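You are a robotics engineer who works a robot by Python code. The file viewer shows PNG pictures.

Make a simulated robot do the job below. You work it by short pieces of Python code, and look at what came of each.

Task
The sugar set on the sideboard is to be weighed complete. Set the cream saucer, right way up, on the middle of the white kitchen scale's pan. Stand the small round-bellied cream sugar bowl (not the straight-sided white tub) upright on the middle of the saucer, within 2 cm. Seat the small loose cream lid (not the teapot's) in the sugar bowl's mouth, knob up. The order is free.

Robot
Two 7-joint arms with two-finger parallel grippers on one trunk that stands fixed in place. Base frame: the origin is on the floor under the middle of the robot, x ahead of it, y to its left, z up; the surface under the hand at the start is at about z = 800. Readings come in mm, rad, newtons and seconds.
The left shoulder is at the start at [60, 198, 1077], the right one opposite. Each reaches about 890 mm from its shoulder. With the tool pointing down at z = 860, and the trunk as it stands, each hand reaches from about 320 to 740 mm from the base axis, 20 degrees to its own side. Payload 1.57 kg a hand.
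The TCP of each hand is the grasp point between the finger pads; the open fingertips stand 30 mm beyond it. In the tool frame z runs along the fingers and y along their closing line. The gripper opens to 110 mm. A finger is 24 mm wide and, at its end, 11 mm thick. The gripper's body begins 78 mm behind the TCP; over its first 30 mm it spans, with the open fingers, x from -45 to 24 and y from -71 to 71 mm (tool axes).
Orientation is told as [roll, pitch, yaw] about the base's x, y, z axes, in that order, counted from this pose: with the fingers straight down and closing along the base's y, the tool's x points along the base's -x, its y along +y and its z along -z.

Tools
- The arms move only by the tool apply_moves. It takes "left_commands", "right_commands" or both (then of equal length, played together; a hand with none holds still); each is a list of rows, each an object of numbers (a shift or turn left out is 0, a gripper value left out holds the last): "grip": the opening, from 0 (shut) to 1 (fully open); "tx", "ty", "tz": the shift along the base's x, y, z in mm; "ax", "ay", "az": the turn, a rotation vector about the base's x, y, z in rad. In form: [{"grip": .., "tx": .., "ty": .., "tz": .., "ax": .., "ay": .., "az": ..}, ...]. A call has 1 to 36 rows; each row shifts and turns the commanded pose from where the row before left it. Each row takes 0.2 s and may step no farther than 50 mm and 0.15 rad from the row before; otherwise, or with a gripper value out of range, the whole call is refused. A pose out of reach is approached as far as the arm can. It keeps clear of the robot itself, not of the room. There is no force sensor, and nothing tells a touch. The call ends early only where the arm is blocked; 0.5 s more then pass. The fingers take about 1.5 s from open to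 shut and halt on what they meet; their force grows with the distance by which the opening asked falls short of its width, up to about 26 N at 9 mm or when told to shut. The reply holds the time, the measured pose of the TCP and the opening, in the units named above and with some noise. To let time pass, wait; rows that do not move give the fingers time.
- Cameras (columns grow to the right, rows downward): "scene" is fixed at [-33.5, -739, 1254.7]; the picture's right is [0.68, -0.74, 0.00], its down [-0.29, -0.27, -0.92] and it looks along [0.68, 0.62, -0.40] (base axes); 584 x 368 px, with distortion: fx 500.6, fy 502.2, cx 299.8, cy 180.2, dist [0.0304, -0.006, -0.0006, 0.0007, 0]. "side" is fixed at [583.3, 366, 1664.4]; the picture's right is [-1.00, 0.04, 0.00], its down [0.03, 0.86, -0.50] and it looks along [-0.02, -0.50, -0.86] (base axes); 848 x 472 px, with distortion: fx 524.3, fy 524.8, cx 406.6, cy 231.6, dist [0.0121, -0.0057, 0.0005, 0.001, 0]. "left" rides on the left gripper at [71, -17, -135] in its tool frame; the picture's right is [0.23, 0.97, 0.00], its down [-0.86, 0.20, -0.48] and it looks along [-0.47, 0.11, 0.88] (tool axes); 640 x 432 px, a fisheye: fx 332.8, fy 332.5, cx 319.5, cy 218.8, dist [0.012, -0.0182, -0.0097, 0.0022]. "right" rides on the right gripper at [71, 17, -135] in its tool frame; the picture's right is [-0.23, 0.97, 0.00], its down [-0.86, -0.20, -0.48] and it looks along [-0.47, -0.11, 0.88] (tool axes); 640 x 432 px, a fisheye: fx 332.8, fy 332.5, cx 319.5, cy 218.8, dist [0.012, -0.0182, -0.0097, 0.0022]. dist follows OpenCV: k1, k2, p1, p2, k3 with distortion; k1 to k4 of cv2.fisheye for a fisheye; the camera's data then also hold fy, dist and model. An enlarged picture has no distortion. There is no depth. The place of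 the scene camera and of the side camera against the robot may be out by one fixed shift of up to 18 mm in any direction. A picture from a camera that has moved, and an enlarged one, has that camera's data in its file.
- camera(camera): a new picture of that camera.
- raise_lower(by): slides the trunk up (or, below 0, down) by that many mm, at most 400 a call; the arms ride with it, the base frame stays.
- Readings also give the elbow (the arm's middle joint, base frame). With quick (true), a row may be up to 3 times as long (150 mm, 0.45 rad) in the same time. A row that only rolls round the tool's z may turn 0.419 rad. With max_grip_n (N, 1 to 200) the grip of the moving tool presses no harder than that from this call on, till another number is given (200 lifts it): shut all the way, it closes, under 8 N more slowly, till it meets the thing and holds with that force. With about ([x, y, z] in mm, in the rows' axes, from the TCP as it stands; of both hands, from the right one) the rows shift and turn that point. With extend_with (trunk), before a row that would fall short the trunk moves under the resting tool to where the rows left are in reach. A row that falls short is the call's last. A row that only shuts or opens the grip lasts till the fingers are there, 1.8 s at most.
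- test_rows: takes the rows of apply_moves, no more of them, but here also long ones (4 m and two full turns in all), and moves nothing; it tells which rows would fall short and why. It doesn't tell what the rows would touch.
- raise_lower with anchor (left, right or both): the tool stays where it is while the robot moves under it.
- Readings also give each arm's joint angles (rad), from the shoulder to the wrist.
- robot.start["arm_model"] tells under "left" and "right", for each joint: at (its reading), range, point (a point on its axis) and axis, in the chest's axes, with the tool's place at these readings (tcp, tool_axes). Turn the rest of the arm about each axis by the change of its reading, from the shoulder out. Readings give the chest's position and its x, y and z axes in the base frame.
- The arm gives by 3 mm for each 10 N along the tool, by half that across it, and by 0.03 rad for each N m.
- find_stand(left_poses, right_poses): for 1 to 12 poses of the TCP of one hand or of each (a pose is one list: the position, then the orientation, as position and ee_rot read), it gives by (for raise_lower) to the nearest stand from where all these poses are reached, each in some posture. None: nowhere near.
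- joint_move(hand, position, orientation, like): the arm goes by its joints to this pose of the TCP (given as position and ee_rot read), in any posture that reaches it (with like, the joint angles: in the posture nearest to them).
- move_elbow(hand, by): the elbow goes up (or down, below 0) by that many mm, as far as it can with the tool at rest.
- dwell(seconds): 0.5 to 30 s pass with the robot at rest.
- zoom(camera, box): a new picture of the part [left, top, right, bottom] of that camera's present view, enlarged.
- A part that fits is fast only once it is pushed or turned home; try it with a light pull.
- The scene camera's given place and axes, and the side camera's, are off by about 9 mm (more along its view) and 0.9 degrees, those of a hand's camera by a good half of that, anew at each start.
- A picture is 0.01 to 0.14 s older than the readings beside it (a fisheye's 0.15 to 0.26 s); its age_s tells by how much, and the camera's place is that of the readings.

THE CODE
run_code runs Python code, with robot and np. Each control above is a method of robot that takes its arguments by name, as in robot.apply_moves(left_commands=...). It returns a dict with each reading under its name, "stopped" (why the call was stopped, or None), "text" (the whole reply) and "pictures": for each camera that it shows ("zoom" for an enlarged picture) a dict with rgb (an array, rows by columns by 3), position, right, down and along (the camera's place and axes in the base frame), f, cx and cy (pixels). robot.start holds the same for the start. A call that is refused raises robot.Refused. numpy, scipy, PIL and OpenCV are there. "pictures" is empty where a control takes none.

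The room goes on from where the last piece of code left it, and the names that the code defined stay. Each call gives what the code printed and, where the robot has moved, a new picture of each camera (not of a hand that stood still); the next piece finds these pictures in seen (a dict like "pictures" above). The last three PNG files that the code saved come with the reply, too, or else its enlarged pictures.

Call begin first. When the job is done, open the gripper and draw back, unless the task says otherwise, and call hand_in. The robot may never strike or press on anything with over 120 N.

Request:
begin()

```text
The code runs in /workdir/runs/start0.
time_s: 0.0
left_position: [498.7, 91.2, 1020.3]
left_ee_rot: [0.0, 0.001, 0.002]
left_width: 110.0
left_joint angles: [-0.623, 0.426, -0.333, 1.663, -0.213, 1.19, 0.4]
left_elbow: [194.1, 213.1, 1355.4]
right_position: [475.9, -353.3, 1020.5]
right_ee_rot: [0.003, -0.001, 0.0]
right_width: 110.0
right_joint angles: [-0.099, 0.192, -0.33, 1.698, -0.3, 1.197, -0.12]
right_elbow: [153.2, -304.6, 1355.9]
trunk travel left (down, up): [-525.0, 65.0]
chest position: [1.4, -1.0, 1077.1]
chest axes: [[1.0, -0.0004, -0.0016], [0.0004, 1.0, 0.0006], [0.0016, -0.0006, 1.0]]
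at 0 s; pictures: scene, right, left, side
```

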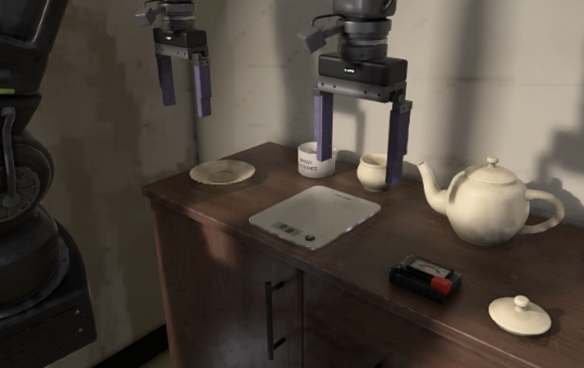

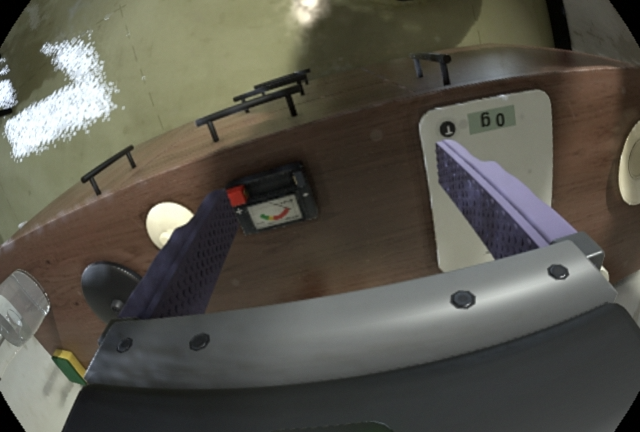

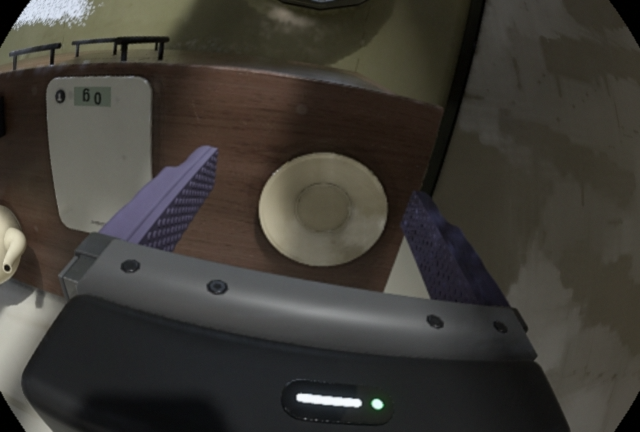

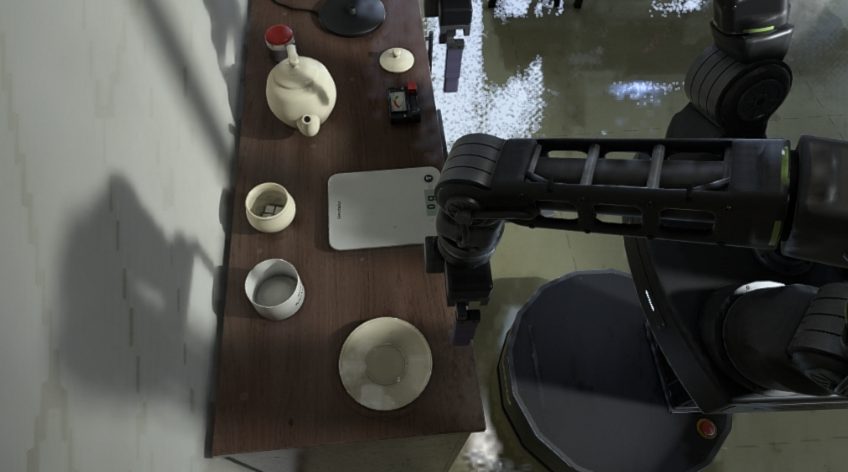

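```python
from PIL import Image
import cv2, json
print(robot.start.keys())
for k,v in robot.start['pictures'].items():
    print(k,{a:(b if a!='rgb' else b.shape) for a,b in v.items()})
print(robot.start['arm_model'])
z1=robot.zoom(camera='side',box=[220,160,340,340])
z2=robot.zoom(camera='scene',box=[280,120,420,220])
z3=robot.zoom(camera='scene',box=[470,275,570,350])
print({a:(b if a!='rgb' else b.shape) for a,b in z1['pictures']['zoom'].items()})
```

```text
dict_keys(['stopped', 'text', 'time_s', 'left_position', 'left_ee_rot', 'left_width', 'left_joint angles', 'left_elbow', 'right_position', 'right_ee_rot', 'right_width', 'right_joint angles', 'right_elbow', 'trunk travel left (down, up)', 'chest position', 'chest axes', 'pictures', 'arm_model'])
scene {'position': array([ -33.5, -739. , 1254.7]), 'right': array([ 0.6764, -0.7365,  0.    ]), 'down': array([-0.2914, -0.2677, -0.9184]), 'along': array([ 0.6764,  0.6212, -0.3957]), 'f': 500.6, 'cx': 299.8, 'cy': 180.2, 'fy': 502.2, 'dist': array([ 0.0304, -0.006 , -0.0006,  0.0007,  0.    ]), 'model': 'radial', 'age_s': 0.08, 'rgb': (368, 584, 3)}
right {'position': array([ 404.6, -335.5, 1154.1]), 'right': array([0.2295, 0.9733, 0.0012]), 'down': array([ 0.8553, -0.2023,  0.4771]), 'along': array([ 0.4647, -0.1084, -0.8788]), 'f': 332.8, 'cx': 319.5, 'cy': 218.8, 'fy': 332.5, 'dist': array([ 0.012 , -0.0182, -0.0097,  0.0022]), 'model': 'fisheye', 'age_s': 0.238, 'rgb': (432, 640, 3)}
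left {'position': array([ 428.2,   74.6, 1154.7]), 'right': array([-2.260e-01,  9.741e-01,  7.000e-04]), 'down': array([0.8551, 0.198 , 0.4791]), 'along': array([ 0.4665,  0.1088, -0.8778]), 'f': 332.8, 'cx': 319.5, 'cy': 218.8, 'fy': 332.5, 'dist': array([ 0.012 , -0.0182, -0.0097,  0.0022]), 'model': 'fisheye', 'age_s': 0.244, 'rgb': (432, 640, 3)}
side {'position': array([ 583.3,  366. , 1664.4]), 'right': array([-0.9992,  0.0402,  0.    ]), 'down': array([ 0.0347,  0.8635, -0.5031]), 'along': array([-0.0202, -0.5027, -0.8642]), 'f': 524.3, 'cx': 406.6, 'cy': 231.6, 'fy': 524.8, 'dist': array([ 0.0121, -0.0057,  0.0005,  0.001 ,  0.    ]), 'model': 'radial', 'age_s': 0.112, 'rgb': (472, 848, 3)}
{'left': {'at': [-0.62238, 0.42534, -0.33388, 1.6626, -0.21276, 1.19066, 0.39916], 'range': [[-2.25147, 2.25147], [-1.46608, 2.05949], [-2.56563, 2.56563], [0.03491, 2.56563], [-2.86234, 2.86234], [-1.41372, 1.41372], [-3.00197, 3.00197]], 'point': [[58.5, 144.0, -150.3], [58.3, 199.1, 0.2], [89.1, 207.1, 86.9], [193.2, 213.1, 279.1], [299.9, 176.3, 272.3], [495.0, 93.9, 188.4], [495.2, 93.9, 118.4]], 'axis': [[-0.0015, 0.3435, 0.9392], [0.5834, 0.7631, -0.2781], [-0.3337, -0.087, -0.9387], [0.3085, 0.9308, -0.1959], [-0.8564, 0.3615, 0.3687], [0.389, 0.9212, 0.0004], [-0.0025, 0.0007, 1.0]], 'slides': [False, False, False, False, False, False, False], 'tcp': [495.6, 93.8, -54.6], 'tool_axes': [[-1.0, 0.0004, -0.0025], [0.0004, 1.0, -0.0007], [0.0025, -0.0007, -1.0]]}, 'right': {'at': [-0.09896, 0.19111, -0.32917, 1.69821, -0.3002, 1.19782, -0.12095], 'range': [[-2.25147, 2.25147], [-1.46608, 2.05949], [-2.56563, 2.56563], [0.03491, 2.56563], [-2.86234, 2.86234], [-1.41372, 1.41372], [-3.00197, 3.00197]], 'point': [[58.5, -142.9, -150.1], [58.3, -197.8, 0.5], [75.6, -227.2, 86.3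], [150.6, -301.4, 277.8], [260.8, -325.6, 271.1], [471.6, -351.3, 188.6], [471.8, -351.3, 118.6]], 'axis': [[0.0015, 0.3423, -0.9396], [-0.0993, 0.935, 0.3405], [0.1876, -0.3185, 0.9292], [0.2219, 0.9353, 0.2757], [0.9253, -0.1128, -0.3622], [0.1211, 0.9926, 0.0002], [0.0024, -0.0001, -1.0]], 'slides': [False, False, False, False, False, False, False], 'tcp': [472.2, -351.3, -54.4], 'tool_axes': [[-1.0, 0.0004, -0.0024], [0.0004, 1.0, -0.0001], [0.0024, -0.0001, -1.0]]}}
{'position': array([ 583.3,  366. , 1664.4]), 'right': array([-0.9992,  0.0402,  0.    ]), 'down': array([ 0.0347,  0.8635, -0.5031]), 'along': array([-0.0202, -0.5027, -0.8642]), 'f': 1386.5, 'cx': 758.7, 'cy': 189.1, 'age_s': 0.112, 'rgb': (475, 848, 3)}
at 0 s; pictures: 002_zoom.png, 003_zoom.png, 004_zoom.png
```

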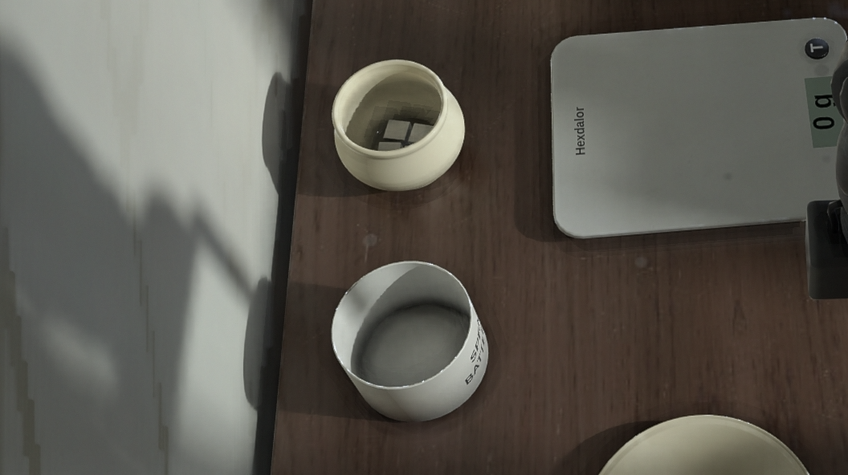

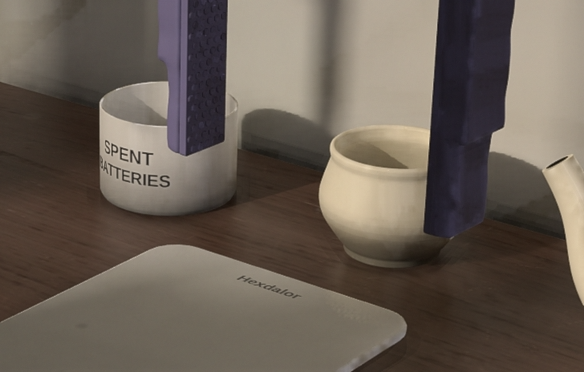

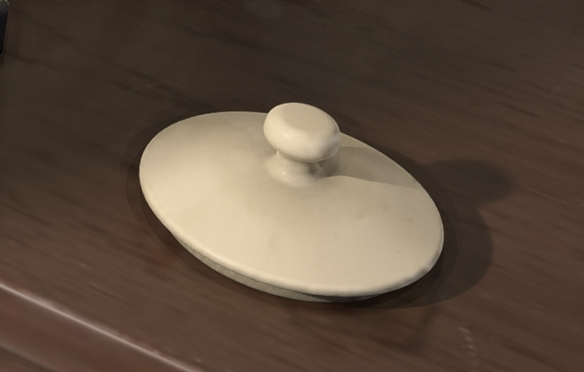

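```python
from scipy.spatial.transform import Rotation as Rot
from scipy.optimize import least_squares
def Rcam(c):
    R=np.array([c['right'],c['down'],c['along']],float)
    u,s,vt=np.linalg.svd(R); return u@vt
def Kof(c): return np.array([[c['f'],0,c['cx']],[0,c.get('fy',c['f']),c['cy']],[0,0,1.]])
def ray(c,uv):
    p=np.array(uv,float).reshape(-1,1,2)
    m=c.get('model')
    if m=='fisheye': n=cv2.fisheye.undistortPoints(p,Kof(c),np.array(c['dist'],float))
    elif m=='radial': n=cv2.undistortPoints(p,Kof(c),np.array(c['dist'],float))
    else: n=cv2.undistortPoints(p,Kof(c),None)
    n=n.reshape(-1,2); d=np.c_[n,np.ones(len(n))]@Rcam(c)
    d/=np.linalg.norm(d,axis=1)[:,None]
    return d if np.ndim(uv)>1 else d[0]
def proj(c,P):
    Q=(np.array(P,float).reshape(-1,3)-c['position'])@Rcam(c).T
    m=c.get('model')
    if m=='fisheye':
        r=np.hypot(Q[:,0],Q[:,1]); th=np.arctan2(r,Q[:,2]); k=c['dist']
        td=th*(1+k[0]*th**2+k[1]*th**4+k[2]*th**6+k[3]*th**8)
        uv=np.c_[c['f']*td*Q[:,0]/r+c['cx'],c['fy']*td*Q[:,1]/r+c['cy']]
    else:
        uv,_=cv2.projectPoints(Q,np.zeros(3),np.zeros(3),Kof(c),np.array(c['dist'],float) if m=='radial' else None); uv=uv.reshape(-1,2)
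    return uv if np.ndim(P)>1 else uv[0]
def onz(c,uv,z):
    d=ray(c,uv); t=(z-c['position'][2])/d[...,2]
    return c['position']+d*np.array(t)[...,None]
def tri(obs):
    A=np.zeros((3,3));b=np.zeros(3)
    for c,uv in obs:
        d=ray(c,uv);M=np.eye(3)-np.outer(d,d);A+=M;b+=M@c['position']
    P=np.linalg.solve(A,b)
    return P,[np.linalg.norm(np.cross(P-c['position'],ray(c,uv))) for c,uv in obs]
np.set_printoptions(precision=1,suppress=True)
S=robot.start['pictures']
print('T btn',tri([(S['scene'],(310,238)),(S['side'],(428,178)),(S['right'],(448,129)),(S['left'],(60,96))]))
print('T btn',tri([(S['right'],(448,129)),(S['left'],(60,96))]))
print('saucer',tri([(S['scene'],(222,175)),(S['side'],(385,364)),(S['left'],(323,207))]))
print('knob',tri([(S['scene'],(521,299)),(S['side'],(397,51))]))
print('bowl rim',tri([(S['scene'],(377,158)),(S['side'],(267,201))]))
print('tub rim',tri([(S['scene'],(317,146)),(S['side'],(273,283))]))
for uv in [(328,174),(330,250),(213,455),(485,429)]:
    print(uv,onz(S['side'],uv,800))
print(onz(S['side'],[(339,364),(432,364),(385,317),(385,410)],815))
print(onz(S['side'],[(246,201),(288,201)],865))
print(onz(S['side'],[(379,61),(415,61)],810))
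z1=robot.zoom(camera='side',box=[320,300,450,425])
z2=robot.zoom(camera='scene',box=[170,140,270,205])
z3=robot.zoom(camera='left',box=[240,140,400,280])
```

```text
T btn (array([ 514.5, -234.9,  826.7]), [np.float64(17.96073069436183), np.float64(5.719436652345988), np.float64(17.01454768904291), np.float64(7.664241346997565)])
T btn (array([ 505.8, -222.2,  830.6]), [np.float64(2.1982779816122497), np.float64(2.198277981612164)])
saucer (array([611.1, 114.5, 806.2]), [np.float64(16.50456309094447), np.float64(3.706251915996242), np.float64(13.303312236222256)])
knob (array([ 567.7, -581.7,  847.2]), [np.float64(1.1404946920759764), np.float64(1.1404946920760297)])
bowl rim (array([ 819.4, -175.8,  868.9]), [np.float64(4.893770077151537), np.float64(4.893770077151391)])
tub rim (array([799.5, -17.4, 862. ]), [np.float64(9.094416015076504), np.float64(9.094416015076716)])
(328, 174) [ 717.7 -278.9  800. ]
(330, 250) [ 707.8 -102.8  800. ]
(213, 455) [874.2 244.8 800. ]
(485, 429) [455.2 224.1 800. ]
[[683.9 117.2 815. ]
 [532.1 123.3 815. ]
 [607.2  39.3 815. ]
 [610.2 192.6 815. ]]
[[ 855.  -175.4  865. ]
 [ 778.5 -172.3  865. ]]
[[ 609.1 -591.5  810. ]
 [ 525.5 -588.1  810. ]]
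at 0 s; pictures: 005_zoom.png, 006_zoom.png, 007_zoom.png
```

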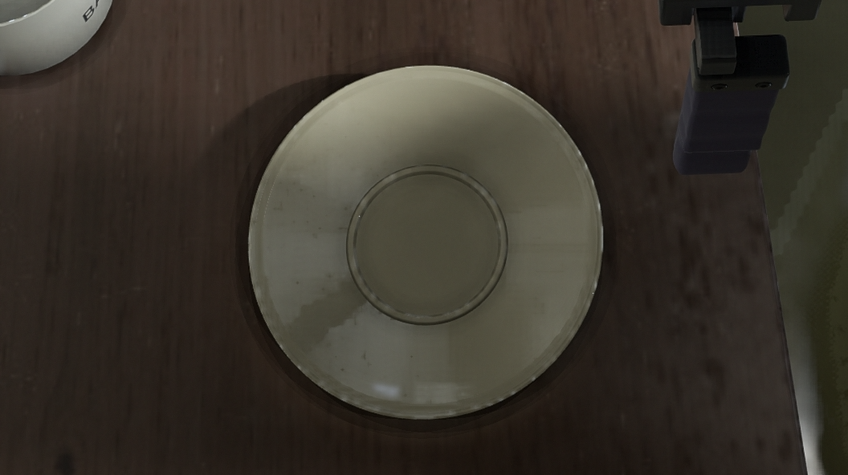

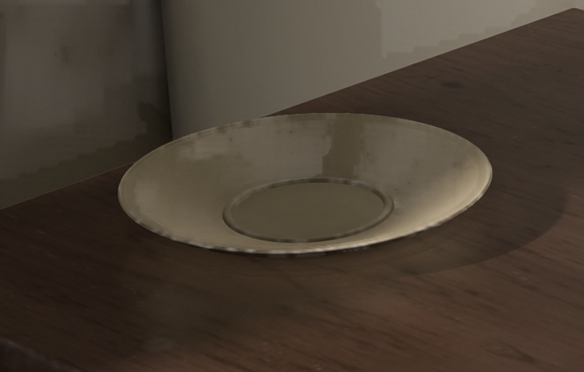

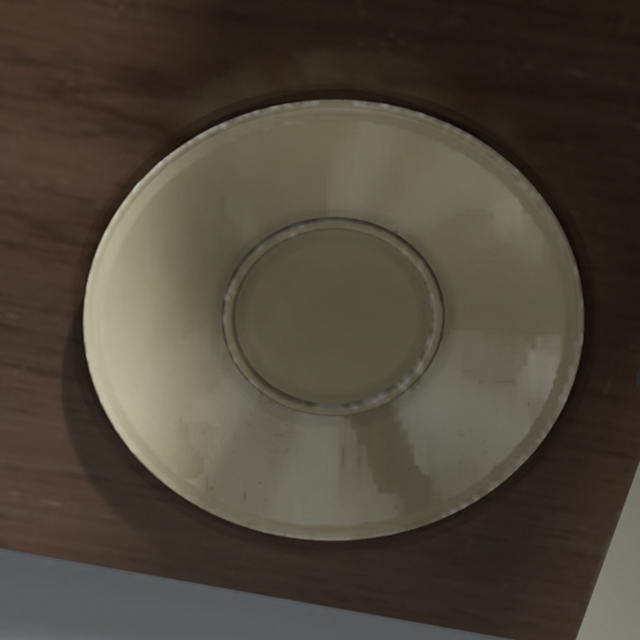

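```python
print(onz(S['left'],[(470,20),(447,100),(425,185)],0))
print(onz(S['left'],[(443,108),(385,288),(300,75),(160,63)],800))
print(onz(S['side'],[(213,455),(232,220),(250,20),(485,429),(432,100)],800))
print(onz(S['scene'],[(142,188),(270,141),(400,330),(584,228)],800))
R0=np.diag([-1.,1,-1])
def Rof(rpy): return Rot.from_euler('xyz',rpy).as_matrix()@R0
def rpyof(R): return Rot.from_matrix(R@R0.T).as_euler('xyz')
state={'r':robot.start}
def upd(r):
    state['r']=r; return r
def pose(h,r=None):
    r=r or state['r']; return np.array(r[h+'_position'],float),Rof(r[h+'_ee_rot'])
cmd={h:pose(h) for h in('left','right')}
def rows_to(p0,Ra,p1,Rb,step=30,astep=0.1,grip=None,n=None):
    rv=Rot.from_matrix(Rb@Ra.T).as_rotvec(); d=np.array(p1,float)-p0
    n=n or max(1,int(np.ceil(np.linalg.norm(d)/step)),int(np.ceil(np.linalg.norm(rv)/astep)))
    rows=[]
    for i in range(n):
        r=dict(tx=d[0]/n,ty=d[1]/n,tz=d[2]/n,ax=rv[0]/n,ay=rv[1]/n,az=rv[2]/n)
        r={k:float(v) for k,v in r.items()}
        if grip is not None: r['grip']=float(grip)
        rows.append(r)
    return rows
def show(h,r=None):
    r=r or state['r']
    print(h,np.array(r[h+'_position']),np.round(r[h+'_ee_rot'],3).tolist(),'w',r[h+'_width'],'q',np.round(r[h+'_joint angles'],2).tolist(),'elb',r[h+'_elbow'],'chest z',r['chest position'][2],'t',r['time_s'],'stopped',r.get('stopped'))
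def go(h,p=None,R=None,step=30,astep=0.1,grip=None,quiet=False,**kw):
    p0,Ra=cmd[h]
    p=p0 if p is None else np.array(p,float)
    R=Ra if R is None else (Rof(R) if np.ndim(R)==1 else R)
    rows=rows_to(p0,Ra,p,R,step,astep,grip)
    for i in range(0,len(rows),36):
        r=upd(robot.apply_moves(**{h+'_commands':rows[i:i+36]},**kw))
        if r['stopped']:
            print('STOPPED',r['text']); cmd[h]=pose(h); return r
    cmd[h]=(p,R)
    if not quiet: show(h)
    return r
def test(h,poses):
    p0,Ra=cmd[h]; rows=[]
    for p,R in poses:
        R=Rof(R) if np.ndim(R)==1 else R
        rows+=rows_to(p0,Ra,p,R,n=1); p0,Ra=np.array(p,float),R
    print(robot.test_rows(**{h+'_commands':rows})['text'])
for pitch in (0,-0.3,-0.5,-0.8):
    print(pitch); test('right',[([700,-175,1000],[0,pitch,0]),([819,-175,840],[0,pitch,0])])
print(Rof([0,-0.5,0]))
```

```text
[[151.2 551.3   0. ]
 [466.2 553.1   0. ]
 [804.  582.6   0. ]]
[[450.  220.  800. ]
 [704.4 233.9 800. ]
 [456.   60.6 800. ]
 [465.8 -96.7 800. ]]
[[ 874.2  244.8  800. ]
 [ 899.1 -176.3  800. ]
 [ 928.2 -760.7  800. ]
 [ 455.2  224.1  800. ]
 [ 492.9 -473.9  800. ]]
[[ 475.7  202.2  800. ]
 [ 891.1  223.5  800. ]
 [ 459.2 -470.5  800. ]
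 [ 936.4 -567.4  800. ]]
0
right hand would fall short: row 1, 2 (row 1: joint 6 at its end (1 is at the shoulder); short by 73.0 mm and 0.0 rad; no clear posture reaches the last pose from here; with extend_with the robot looks for a place from which the rows are in reach)
-0.3
right hand would fall short: row 2 (row 2: the arm is stretched; short by 66.0 mm and 0.0 rad; no clear posture reaches the last pose from here; it does with the tool turned by [0.0, -0.524, 0.0] rad about the base axes; with extend_with the robot looks for a place from which the rows are in reach)
-0.5
every row is in reach
-0.8
every row is in reach
[[-0.9  0.   0.5]
 [ 0.   1.   0. ]
 [-0.5  0.  -0.9]]
at 0 s; pictures: scene, side
```

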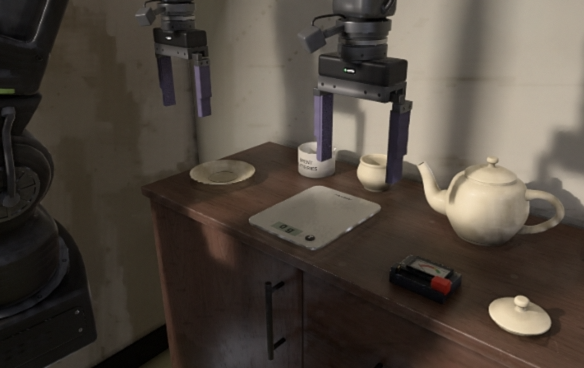

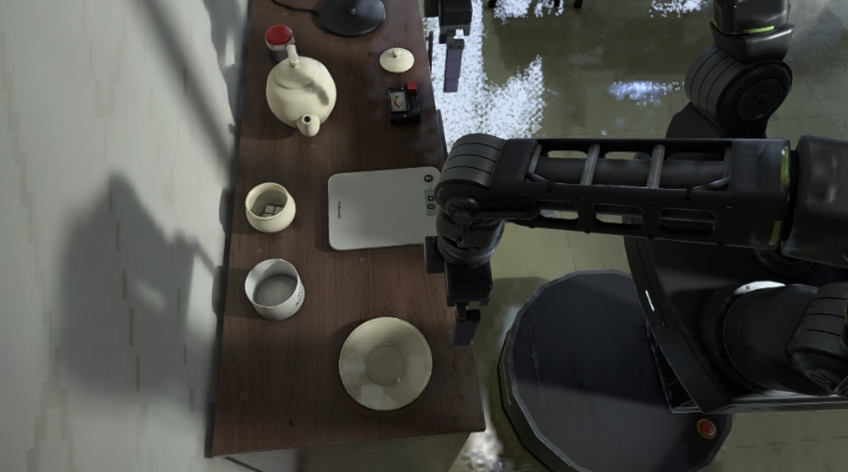

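```python
views={'left':[], 'right':[]}
def snap(h,save=None):
    robot.dwell(seconds=0.5)
    r=robot.camera(camera=h); c=dict(r['pictures'][h])
    if h+'_position' in r: upd(r)
    c['tcp']=pose(h)
    views[h].append(c)
    if save: Image.fromarray(c['rgb']).save(save)
    return c
for h in('left','right'):
    c=dict(S[h]); c['tcp']=pose(h,robot.start); views[h].append(c)
r=robot.camera(camera='left'); print(r.keys()); print(r['text'])
go('left',[540,110,930],[0,0,0]); snap('left','a.png')
go('left',[520,20,930],[0,-0.2,0.4]); snap('left','b.png')
go('left',[560,-20,950],[0,-0.2,-0.5]); snap('left','c.png')
```

```text
dict_keys(['stopped', 'text', 'taken', 'pictures'])
taken
left [540.6 113.3 931.3] [0.002, 0.003, 0.0] w 110.0 q [-0.48, 0.62, -0.33, 1.62, -0.18, 1.01, 0.3] elb [248.2, 196.5, 1325.8] chest z 1077.1 t 1.9 stopped None
left [520.   22.6 931.2] [-0.002, -0.198, 0.402] w 110.0 q [-0.85, 0.65, -0.47, 1.76, -0.26, 0.82, 1.01] elb [211.6, 136.6, 1339.8] chest z 1077.1 t 3.9 stopped None
left [558.4 -18.1 949.2] [0.005, -0.196, -0.507] w 110.0 q [-0.56, 0.68, -0.15, 1.57, -0.28, 0.87, 0.08] elb [248.5, 166.9, 1319.1] chest z 1077.1 t 6.5 stopped None
at 7 s; pictures: scene, left, side, a.png, b.png, c.png
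```

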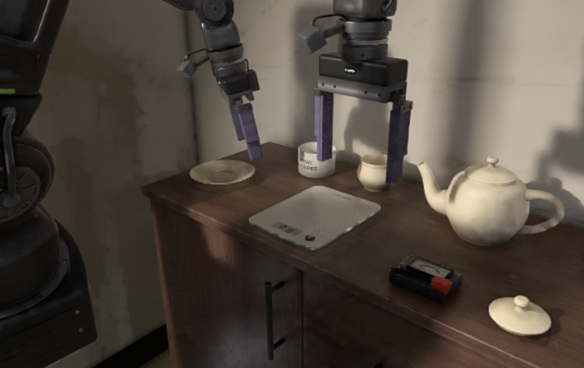

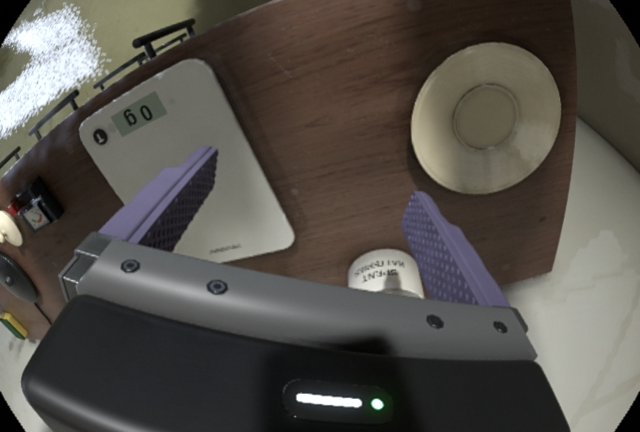

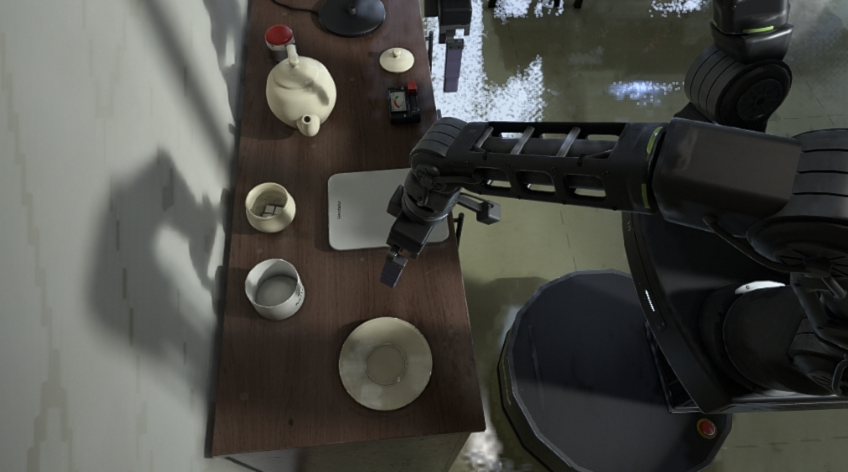

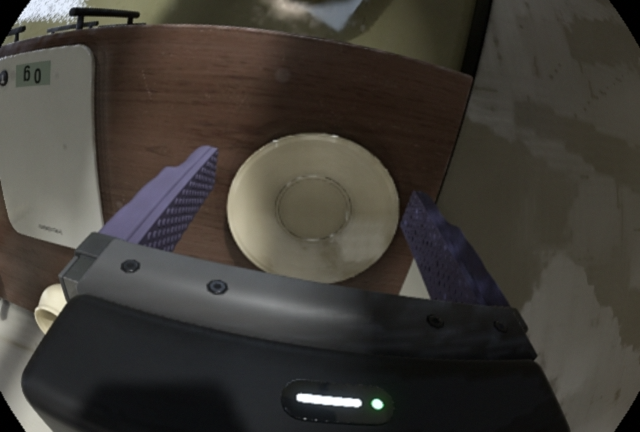

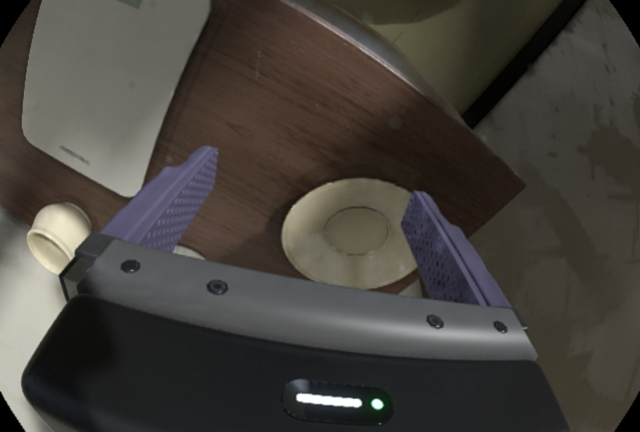

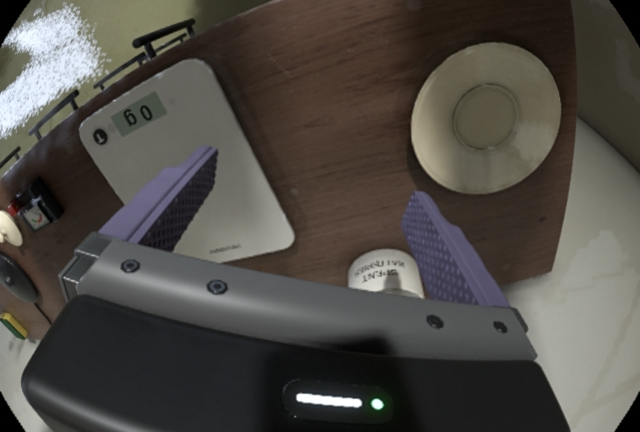

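```python
import time
for i in range(4):
    t=time.time(); c=robot.camera(camera='left')['pictures']['left']; print(c['position'],np.round(c['along'],4).tolist(),time.time()-t)
for i in range(4):
    r=upd(robot.dwell(seconds=0.5)); show('left')
print(cmd['left'][0])
```

```text
[ 466.2   13.3 1068.6] [0.6062, -0.2055, -0.7684] 1.6203455924987793
[ 466.2   13.3 1068.6] [0.6062, -0.2055, -0.7684] 1.2775828838348389
[ 466.2   13.3 1068.6] [0.6062, -0.2055, -0.7684] 1.5197250843048096
[ 466.2   13.3 1068.6] [0.6062, -0.2055, -0.7684] 2.091468095779419
left [558.5 -18.2 949.2] [0.006, -0.196, -0.506] w 110.0 q [-0.56, 0.68, -0.15, 1.57, -0.28, 0.87, 0.09] elb [248.5, 166.9, 1319.1] chest z 1077.1 t 7.5 stopped None
left [558.5 -18.2 949.3] [0.006, -0.196, -0.506] w 110.0 q [-0.56, 0.68, -0.15, 1.57, -0.28, 0.87, 0.09] elb [248.5, 166.9, 1319.1] chest z 1077.1 t 8.0 stopped None
left [558.5 -18.2 949.3] [0.006, -0.196, -0.506] w 110.0 q [-0.56, 0.68, -0.15, 1.57, -0.28, 0.87, 0.09] elb [248.5, 166.9, 1319.1] chest z 1077.1 t 8.6 stopped None
left [558.5 -18.2 949.3] [0.006, -0.196, -0.506] w 110.0 q [-0.56, 0.68, -0.15, 1.57, -0.28, 0.87, 0.09] elb [248.5, 166.9, 1319.1] chest z 1077.1 t 9.1 stopped None
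[560. -20. 950.]
at 9 s; pictures: scene, side
```

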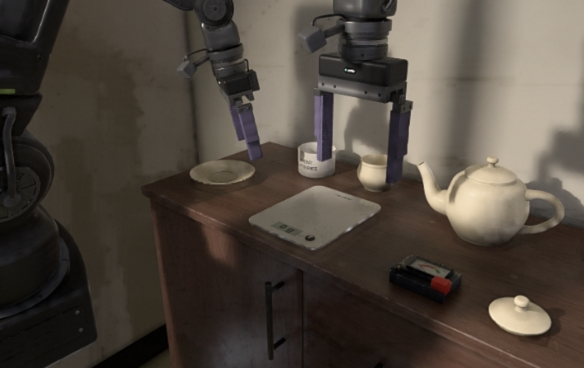

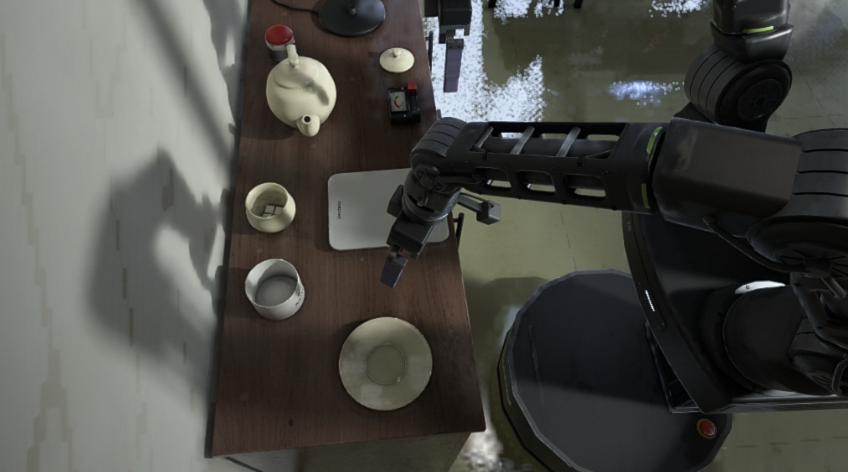

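```python
go('left',[570,-110,930],[0,0,0]); snap('left','a.png')
go('left',[620,-60,960],[0,-0.6,-0.1]); snap('left','b.png')
go('left',[600,60,900],[0,0.1,0.1]); snap('left')
go('left',[560,100,900],[0,-0.45,0.0]); snap('left','c.png')
go('left',[590,130,920],[-0.4,0,-0.6]); snap('left')
```

```text
left [ 569.  -108.6  930.3] [0.005, 0.004, -0.002] w 110.0 q [-0.66, 1.09, -0.21, 0.99, -0.12, 1.27, 0.6] elb [291.4, 77.6, 1241.1] chest z 1075.3 t 10.7 stopped None
left [618.6 -60.  960.8] [0.002, -0.599, -0.103] w 110.0 q [-0.92, 0.78, -0.49, 1.63, -0.46, 0.46, 0.79] elb [220.3, 98.6, 1322.8] chest z 1075.3 t 13.0 stopped None
left [598.6  62.5 902.2] [-0.003, 0.103, 0.095] w 110.0 q [-0.39, 0.96, -0.24, 1.14, -0.11, 1.24, 0.39] elb [315.2, 162.2, 1251.2] chest z 1076.5 t 15.5 stopped None
left [558.9 103.3 900.6] [-0.002, -0.449, 0.0] w 110.0 q [-0.74, 0.56, -0.56, 2.02, -0.5, 0.32, 0.67] elb [209.8, 173.7, 1345.0] chest z 1077.0 t 17.5 stopped None
left [588.4 133.5 921.1] [-0.405, -0.003, -0.602] w 110.0 q [0.02, 0.87, 0.07, 1.12, -0.06, 1.38, -0.52] elb [318.3, 259.4, 1236.3] chest z 1077.1 t 20.5 stopped None
at 21 s; pictures: scene, left, side, a.png, b.png, c.png
```

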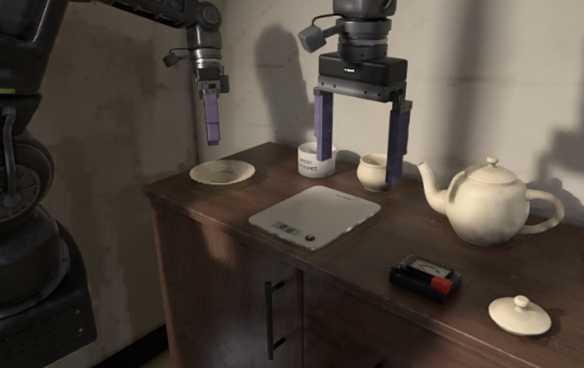

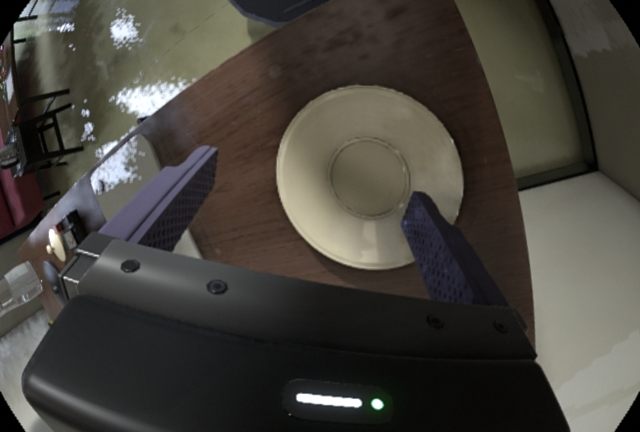

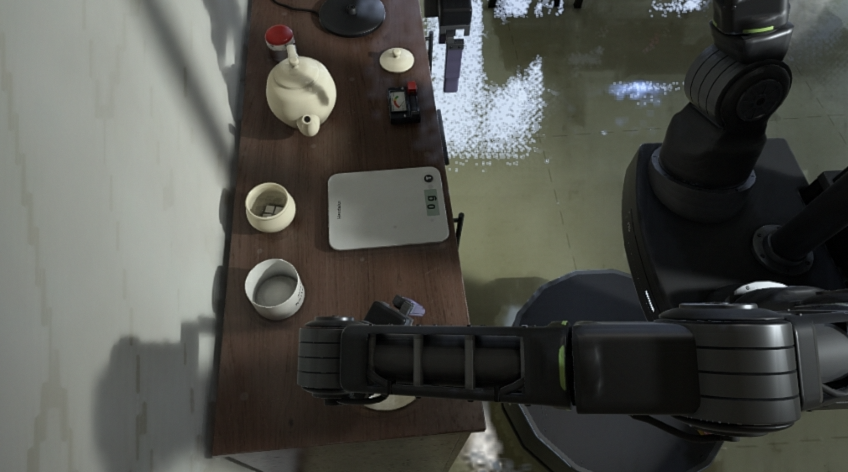

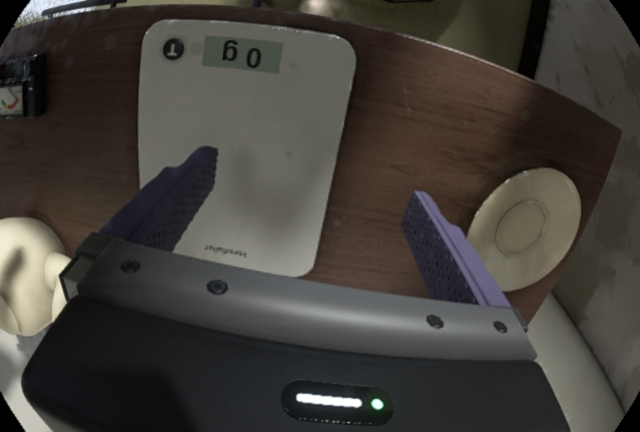

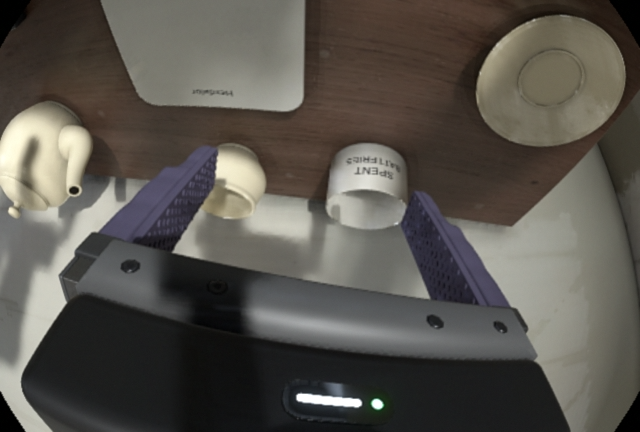

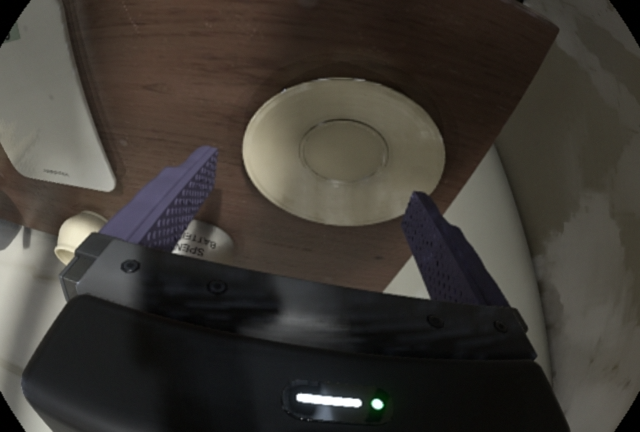

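```python
def ortho(c,x0,x1,y0,y1,z,s=1.0):
    xs=np.arange(x1,x0,-s); ys=np.arange(y1,y0,-s)
    X,Y=np.meshgrid(xs,ys,indexing='ij')
    uv=proj(c,np.c_[X.ravel(),Y.ravel(),np.full(X.size,z)]).astype(np.float32)
    mx=uv[:,0].reshape(X.shape); my=uv[:,1].reshape(X.shape)
    return cv2.remap(np.ascontiguousarray(c['rgb']),mx,my,cv2.INTER_CUBIC),mx,my
ims=[ortho(c,430,900,-320,260,800)[0] for c in views['left']]
print(len(ims))
G=np.vstack([np.hstack(ims[i*3:i*3+3]) for i in range(3)])
G=(255*(G/255.)**0.7).astype(np.uint8)
Image.fromarray(G).save('a.png')
```

```text
9
at 21 s; pictures: a.png
```

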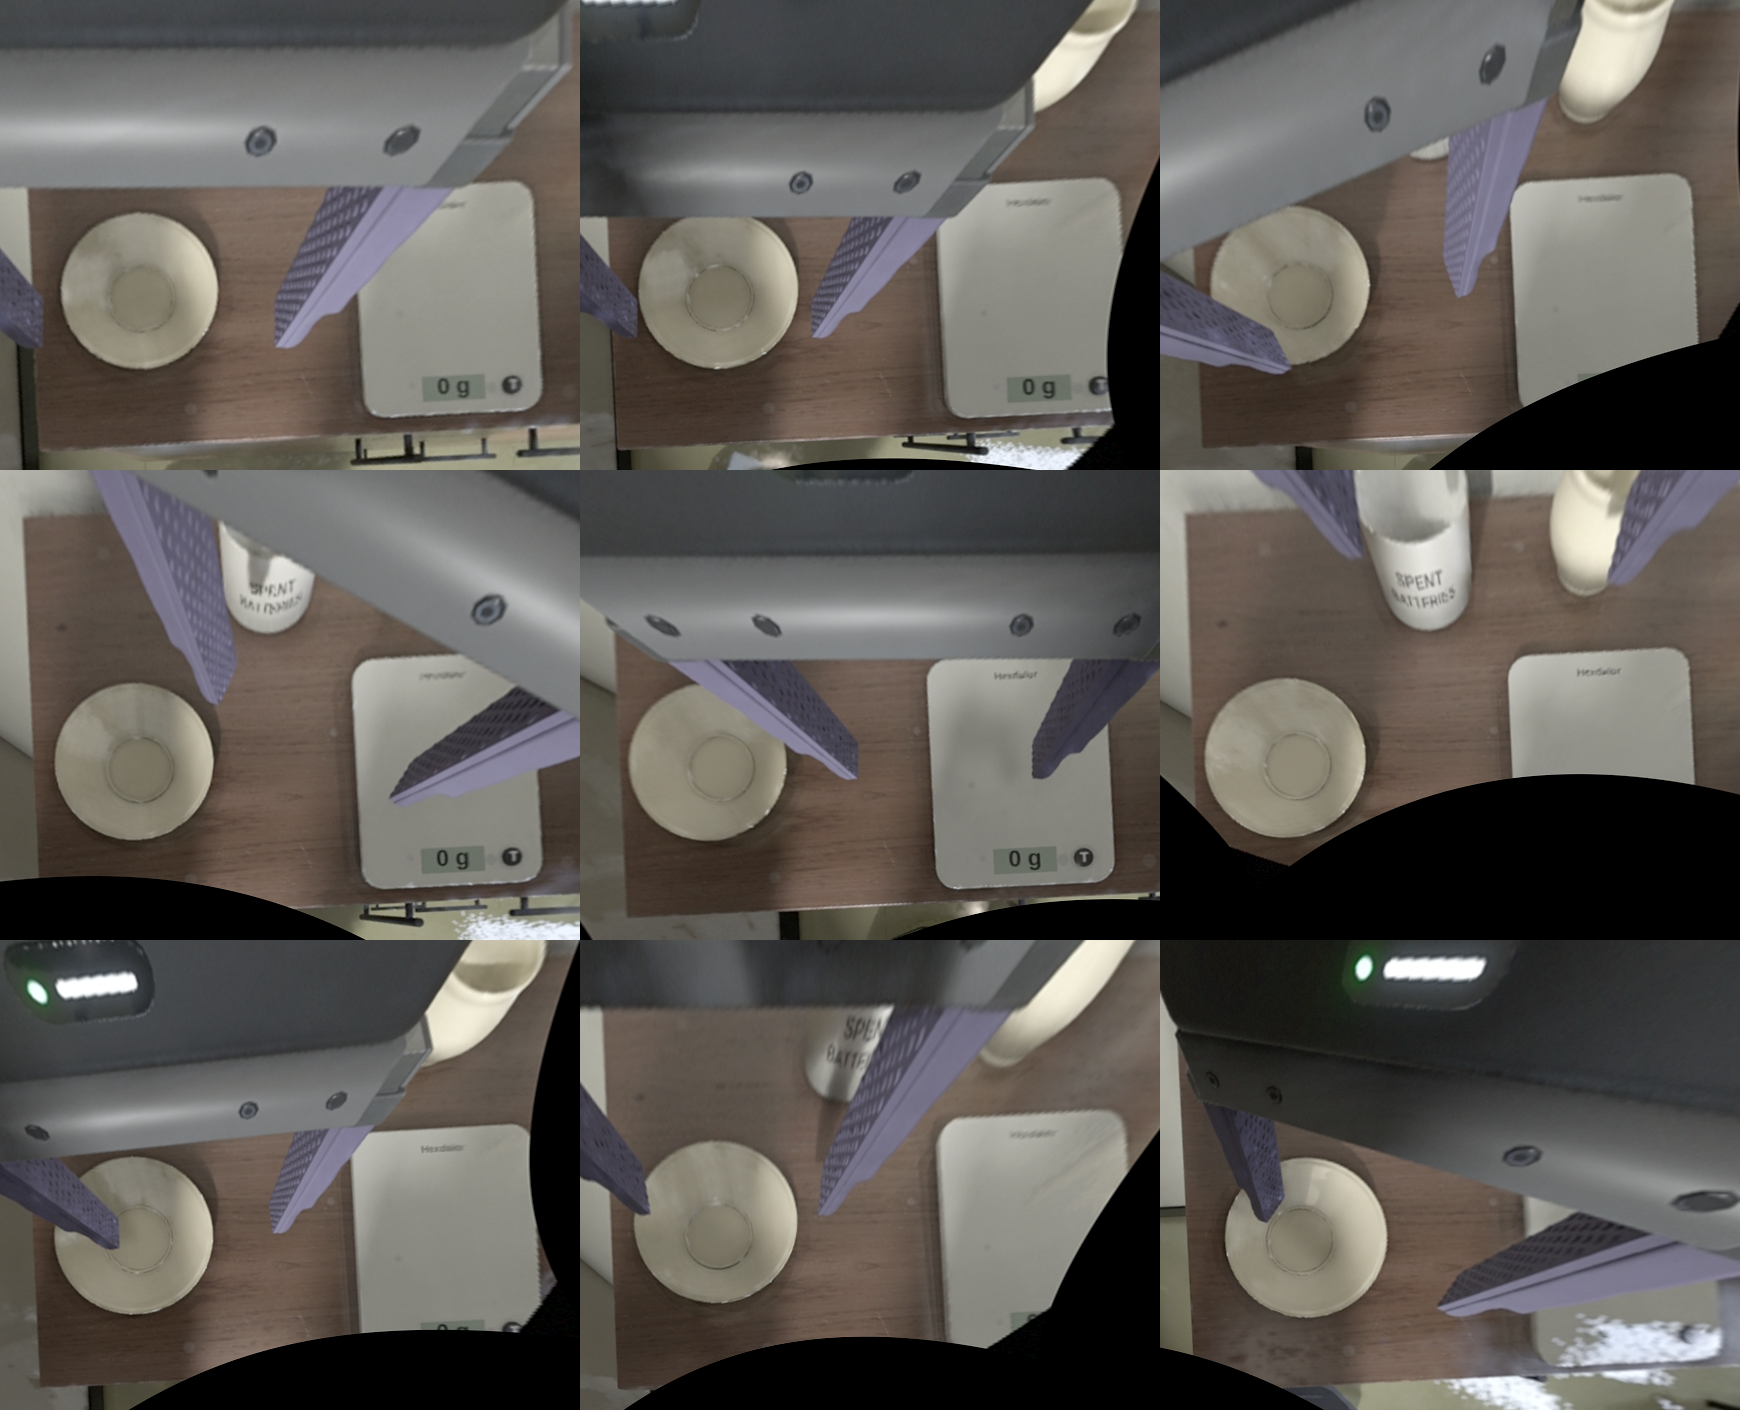

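```python
from scipy import ndimage as ndi
def handmask(h):
    m=np.full((432,640),255,np.uint8)
    if h=='left':
        P=[(0,300),(50,262),(90,222),(150,170),(200,138),(226,142),(224,190),(185,245),(300,266),(410,285),(394,220),(412,182),(435,186),(480,245),(540,305),(640,340),(640,432),(0,432)]
    else:
        P=[(0,400),(70,350),(100,310),(165,230),(215,180),(246,186),(246,235),(215,300),(350,280),(490,255),(430,180),(428,135),(460,132),(520,175),(590,222),(625,280),(640,290),(640,432),(0,432)]
    cv2.fillPoly(m,[np.array(P,np.int32)],0)
    yy,xx=np.mgrid[:432,:640]; m[np.hypot(xx-320,yy-219)>330]=0
    m[:3]=0;m[:,:3]=0;m[:,-3:]=0
    return m
HM={h:handmask(h) for h in('left','right')}
mount={'left':np.zeros(6),'right':np.zeros(6)}
def corr(c,x):
    d=dict(c); R=Rcam(c)
    d['position']=np.array(c['position'])+R.T@x[:3]
    Rn=Rot.from_rotvec(x[3:6]*0.01).as_matrix()@R
    d['right'],d['down'],d['along']=Rn
    return d
def hp(im):
    g=np.log(im.astype(np.float32).mean(2)+10)
    return cv2.GaussianBlur(g,(0,0),0.9)-cv2.GaussianBlur(g,(0,0),5)
def plane_matches(cams,masks,z,pts,half=16,srch=8,thr=0.7):
    box=(430,900,-720,260)
    O=[];M=[]
    for c,m in zip(cams,masks):
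        im,mx,my=ortho(c,*box,z); O.append(hp(im)); M.append(cv2.remap(m,mx,my,cv2.INTER_NEAREST)>0)
    out=[]
    for (x,y) in pts:
        i=int(round(box[1]-x)); j=int(round(box[3]-y)); w=half+srch
        if i-w<0 or j-w<0 or i+w>=O[0].shape[0] or j+w>=O[0].shape[1]: continue
        vis=[k for k in range(len(cams)) if M[k][i-w:i+w+1,j-w:j+w+1].all()]
        if len(vis)<2: continue
        P=np.array([box[1]-i,box[3]-j,z])
        ref=min(vis,key=lambda k:np.linalg.norm(cams[k]['position']-P))
        T=O[ref][i-half:i+half+1,j-half:j+half+1]
        obs=[(ref,proj(cams[ref],P))]
        for k in vis:
            if k==ref: continue
            s=cv2.matchTemplate(O[k][i-w:i+w+1,j-w:j+w+1],T,cv2.TM_CCOEFF_NORMED)
            a,b=np.unravel_index(s.argmax(),s.shape)
            if s[a,b]<thr or a in(0,2*srch) or b in(0,2*srch): continue
            ca=2*s[a,b]-s[a-1,b]-s[a+1,b]; cb=2*s[a,b]-s[a,b-1]-s[a,b+1]
            if min(ca,cb)<0.025: continue
            da=0.5*(s[a+1,b]-s[a-1,b])/ca; db=0.5*(s[a,b+1]-s[a,b-1])/cb
            obs.append((k,proj(cams[k],P-np.array([a+da-srch,b+db-srch,0]))))
        if len(obs)>=2: out.append((P,obs))
    return out
tpts=[(x,y) for x in range(475,860,10) for y in range(-60,205,10) if np.hypot(x-606,y-121)>105 and not(x>715 and y<60)]
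spts=[(x,y) for x in range(505,700,6) for y in range(-250,-120,6) if (x<535 or x>675)]+[(586,-143)]
cams=views['left']
tm=plane_matches(cams,[HM['left']]*len(cams),800,tpts,thr=0.6)
sm=plane_matches(cams,[HM['left']]*len(cams),815,spts,half=12,thr=0.8)
print(len(tm),sum(len(o) for p,o in tm),len(sm),sum(len(o) for p,o in sm))
def circle_edges(c,mask,cen,r,srch=7,n=90,sign=1,thr=3):
    g=c['rgb'].astype(float).mean(2); out=[]
    for a in np.linspace(0,2*np.pi,n,endpoint=False):
        u=np.array([np.cos(a),np.sin(a),0]); t=np.array([-u[1],u[0],0])
        p=proj(c,cen+r*u); tn=proj(c,cen+r*u+t)-p; tn/=np.linalg.norm(tn); nn=np.array([tn[1],-tn[0]])
        if nn@(proj(c,cen+(r+1)*u)-p)<0: nn=-nn
        s=np.arange(-srch,srch+.01,0.25); q=p+s[:,None]*nn
        if q.min()<1 or q[:,0].max()>g.shape[1]-2 or q[:,1].max()>g.shape[0]-2: continue
        if mask is not None and not mask[q[:,1].astype(int),q[:,0].astype(int)].all(): continue
        v=sum(ndi.map_coordinates(g,[(q+k*tn)[:,1],(q+k*tn)[:,0]],order=1) for k in(-1,0,1))/3
        d=-sign*ndi.gaussian_filter1d(v,2.5,order=1)*4; i=d.argmax()
        if d[i]>thr and 0<i<len(s)-1: out.append(q[i])
    return np.array(out).reshape(-1,2)
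rimE=[circle_edges(c,HM['left'],np.array([604,121,820.]),73) for c in cams]
print([len(e) for e in rimE])
def flat(ms): 
    I=[];K=[];U=[]
    for i,(P,o) in enumerate(ms):
        for k,uv in o: I.append(i);K.append(k);U.append(uv)
    return np.array(I),np.array(K),np.array(U)
def plane_res(cs,F,z):
    I,K,U=F; P=np.zeros((len(I),3))
    for k in set(K): P[K==k]=onz(cs[k],U[K==k],z)
    m=np.array([np.bincount(I,P[:,a])/np.bincount(I) for a in(0,1)]).T
    return (P[:,:2]-m[I]).ravel()
TF,SF=flat(tm),flat(sm)
def res(x):
    cs=[corr(c,x[:6]) for c in cams]
    r=[plane_res(cs,TF,x[6]),plane_res(cs,SF,x[7])]
    for c,e in zip(cs,rimE):
        if len(e): r.append(np.linalg.norm(onz(c,e,x[10])[:,:2]-x[8:10],axis=1)-x[11])
    r.append(x[:3]/4); r.append(x[3:6]/0.7)
    return np.concatenate(r)
x0=np.r_[np.zeros(6),800,815,604,121,820,73]
s=least_squares(res,x0,loss='soft_l1',f_scale=0.5)
print(np.round(s.x,2).tolist(),np.median(abs(res(x0))),np.median(abs(s.fun)))
```

```text
353 1199 129 428
[75, 55, 34, 85, 60, 68, 59, 79, 68]
[0.85, 0.07, -2.93, 0.4, -0.89, -0.11, 797.71, 815.17, 600.88, 124.09, 818.23, 74.61] 0.9306015620626908 0.30088327078408383
at 21 s; pictures: none, as the robot has not moved
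```

```python
mount['left']=s.x[:6].copy(); ZT,ZS=s.x[6],s.x[7]; SC=s.x[8:11].copy(); SR=s.x[11]
J=s.jac; print('sd',np.round(np.sqrt(np.diag(np.linalg.inv(J.T@J)))*0.5,2).tolist())
def crop(c,box,k=4,pts=None,gamma=0.8):
    x0,y0,x1,y1=box
    im=cv2.resize(np.ascontiguousarray(c['rgb'][y0:y1,x0:x1]),None,fx=k,fy=k,interpolation=cv2.INTER_CUBIC)
    im=(255*(im/255.)**gamma).astype(np.uint8)
    if pts is not None:
        for p in pts:
            if np.all(np.abs(p)<5000): cv2.circle(im,(int(round((p[0]-x0+.5)*k-.5)),int(round((p[1]-y0+.5)*k-.5))),2,(255,0,0),-1)
    return im
c=views['left'][5]; p,R=c['tcp']
tips=np.array([[x,y,30] for x in(-12,12) for y in(-66,-55,55,66)])@R.T+p
a=crop(c,(150,120,480,260),4,proj(corr(c,mount['left']),tips)); b=crop(c,(150,120,480,260),4,proj(c,tips))
Image.fromarray(np.vstack([a,b])).save('a.png')
cs=[corr(c,mount['left']) for c in views['left']]
ims=[ortho(cs[k],470,740,-300,-70,ZS,0.5)[0] for k in(0,2,4,5)]
Image.fromarray(np.hstack(ims)).save('b.png')
def Rside(psi,th,s=1):
    z=np.array([np.cos(th)*np.cos(psi),np.cos(th)*np.sin(psi),-np.sin(th)]); x=s*np.array([-np.sin(psi),np.cos(psi),0])
    return np.c_[x,np.cross(z,x),z]
for sg in(1,-1):
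  for psi in(0,-0.4):
    Rg=Rside(psi,0.5,sg); u=np.array([np.cos(psi),np.sin(psi),0])
    print(sg,psi); test('left',[(np.array([601,124,920])-120*u,Rg),(np.array([601,124,825])-90*u,Rg),(np.array([601,124,880])-90*u,Rg),(np.array([601,-185,880])-90*u,Rg),(np.array([601,-185,840])-90*u,Rg)])
```

```text
sd [0.1, 0.16, 0.07, 0.04, 0.02, 0.02, 0.1, 0.16, 0.1, 0.09, 0.12, 0.05]
1 0
left hand would fall short: row 1, 2 (row 1: joint 4 at its end (1 is at the shoulder); short by 14.0 mm and 0.209 rad; another posture of the arm reaches the last pose; with extend_with the robot looks for a place from which the rows are in reach)
1 -0.4
left hand would fall short: row 1 (row 1: joint 4 at its end (1 is at the shoulder); short by 10.0 mm and 0.157 rad; another posture of the arm reaches the last pose; with extend_with the robot looks for a place from which the rows are in reach)
-1 0
left hand would fall short: row 1, 2 (row 1: joint 4 at its end (1 is at the shoulder); short by 24.0 mm and 0.454 rad; another posture of the arm reaches the last pose; with extend_with the robot looks for a place from which the rows are in reach)
-1 -0.4
left hand would fall short: row 1, 4, 5 (row 1: joint 4 at its end (1 is at the shoulder); short by 5.0 mm and 0.07 rad; another posture of the arm reaches the last pose; with extend_with the robot looks for a place from which the rows are in reach)
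at 21 s; pictures: scene, side, a.png, b.png
```

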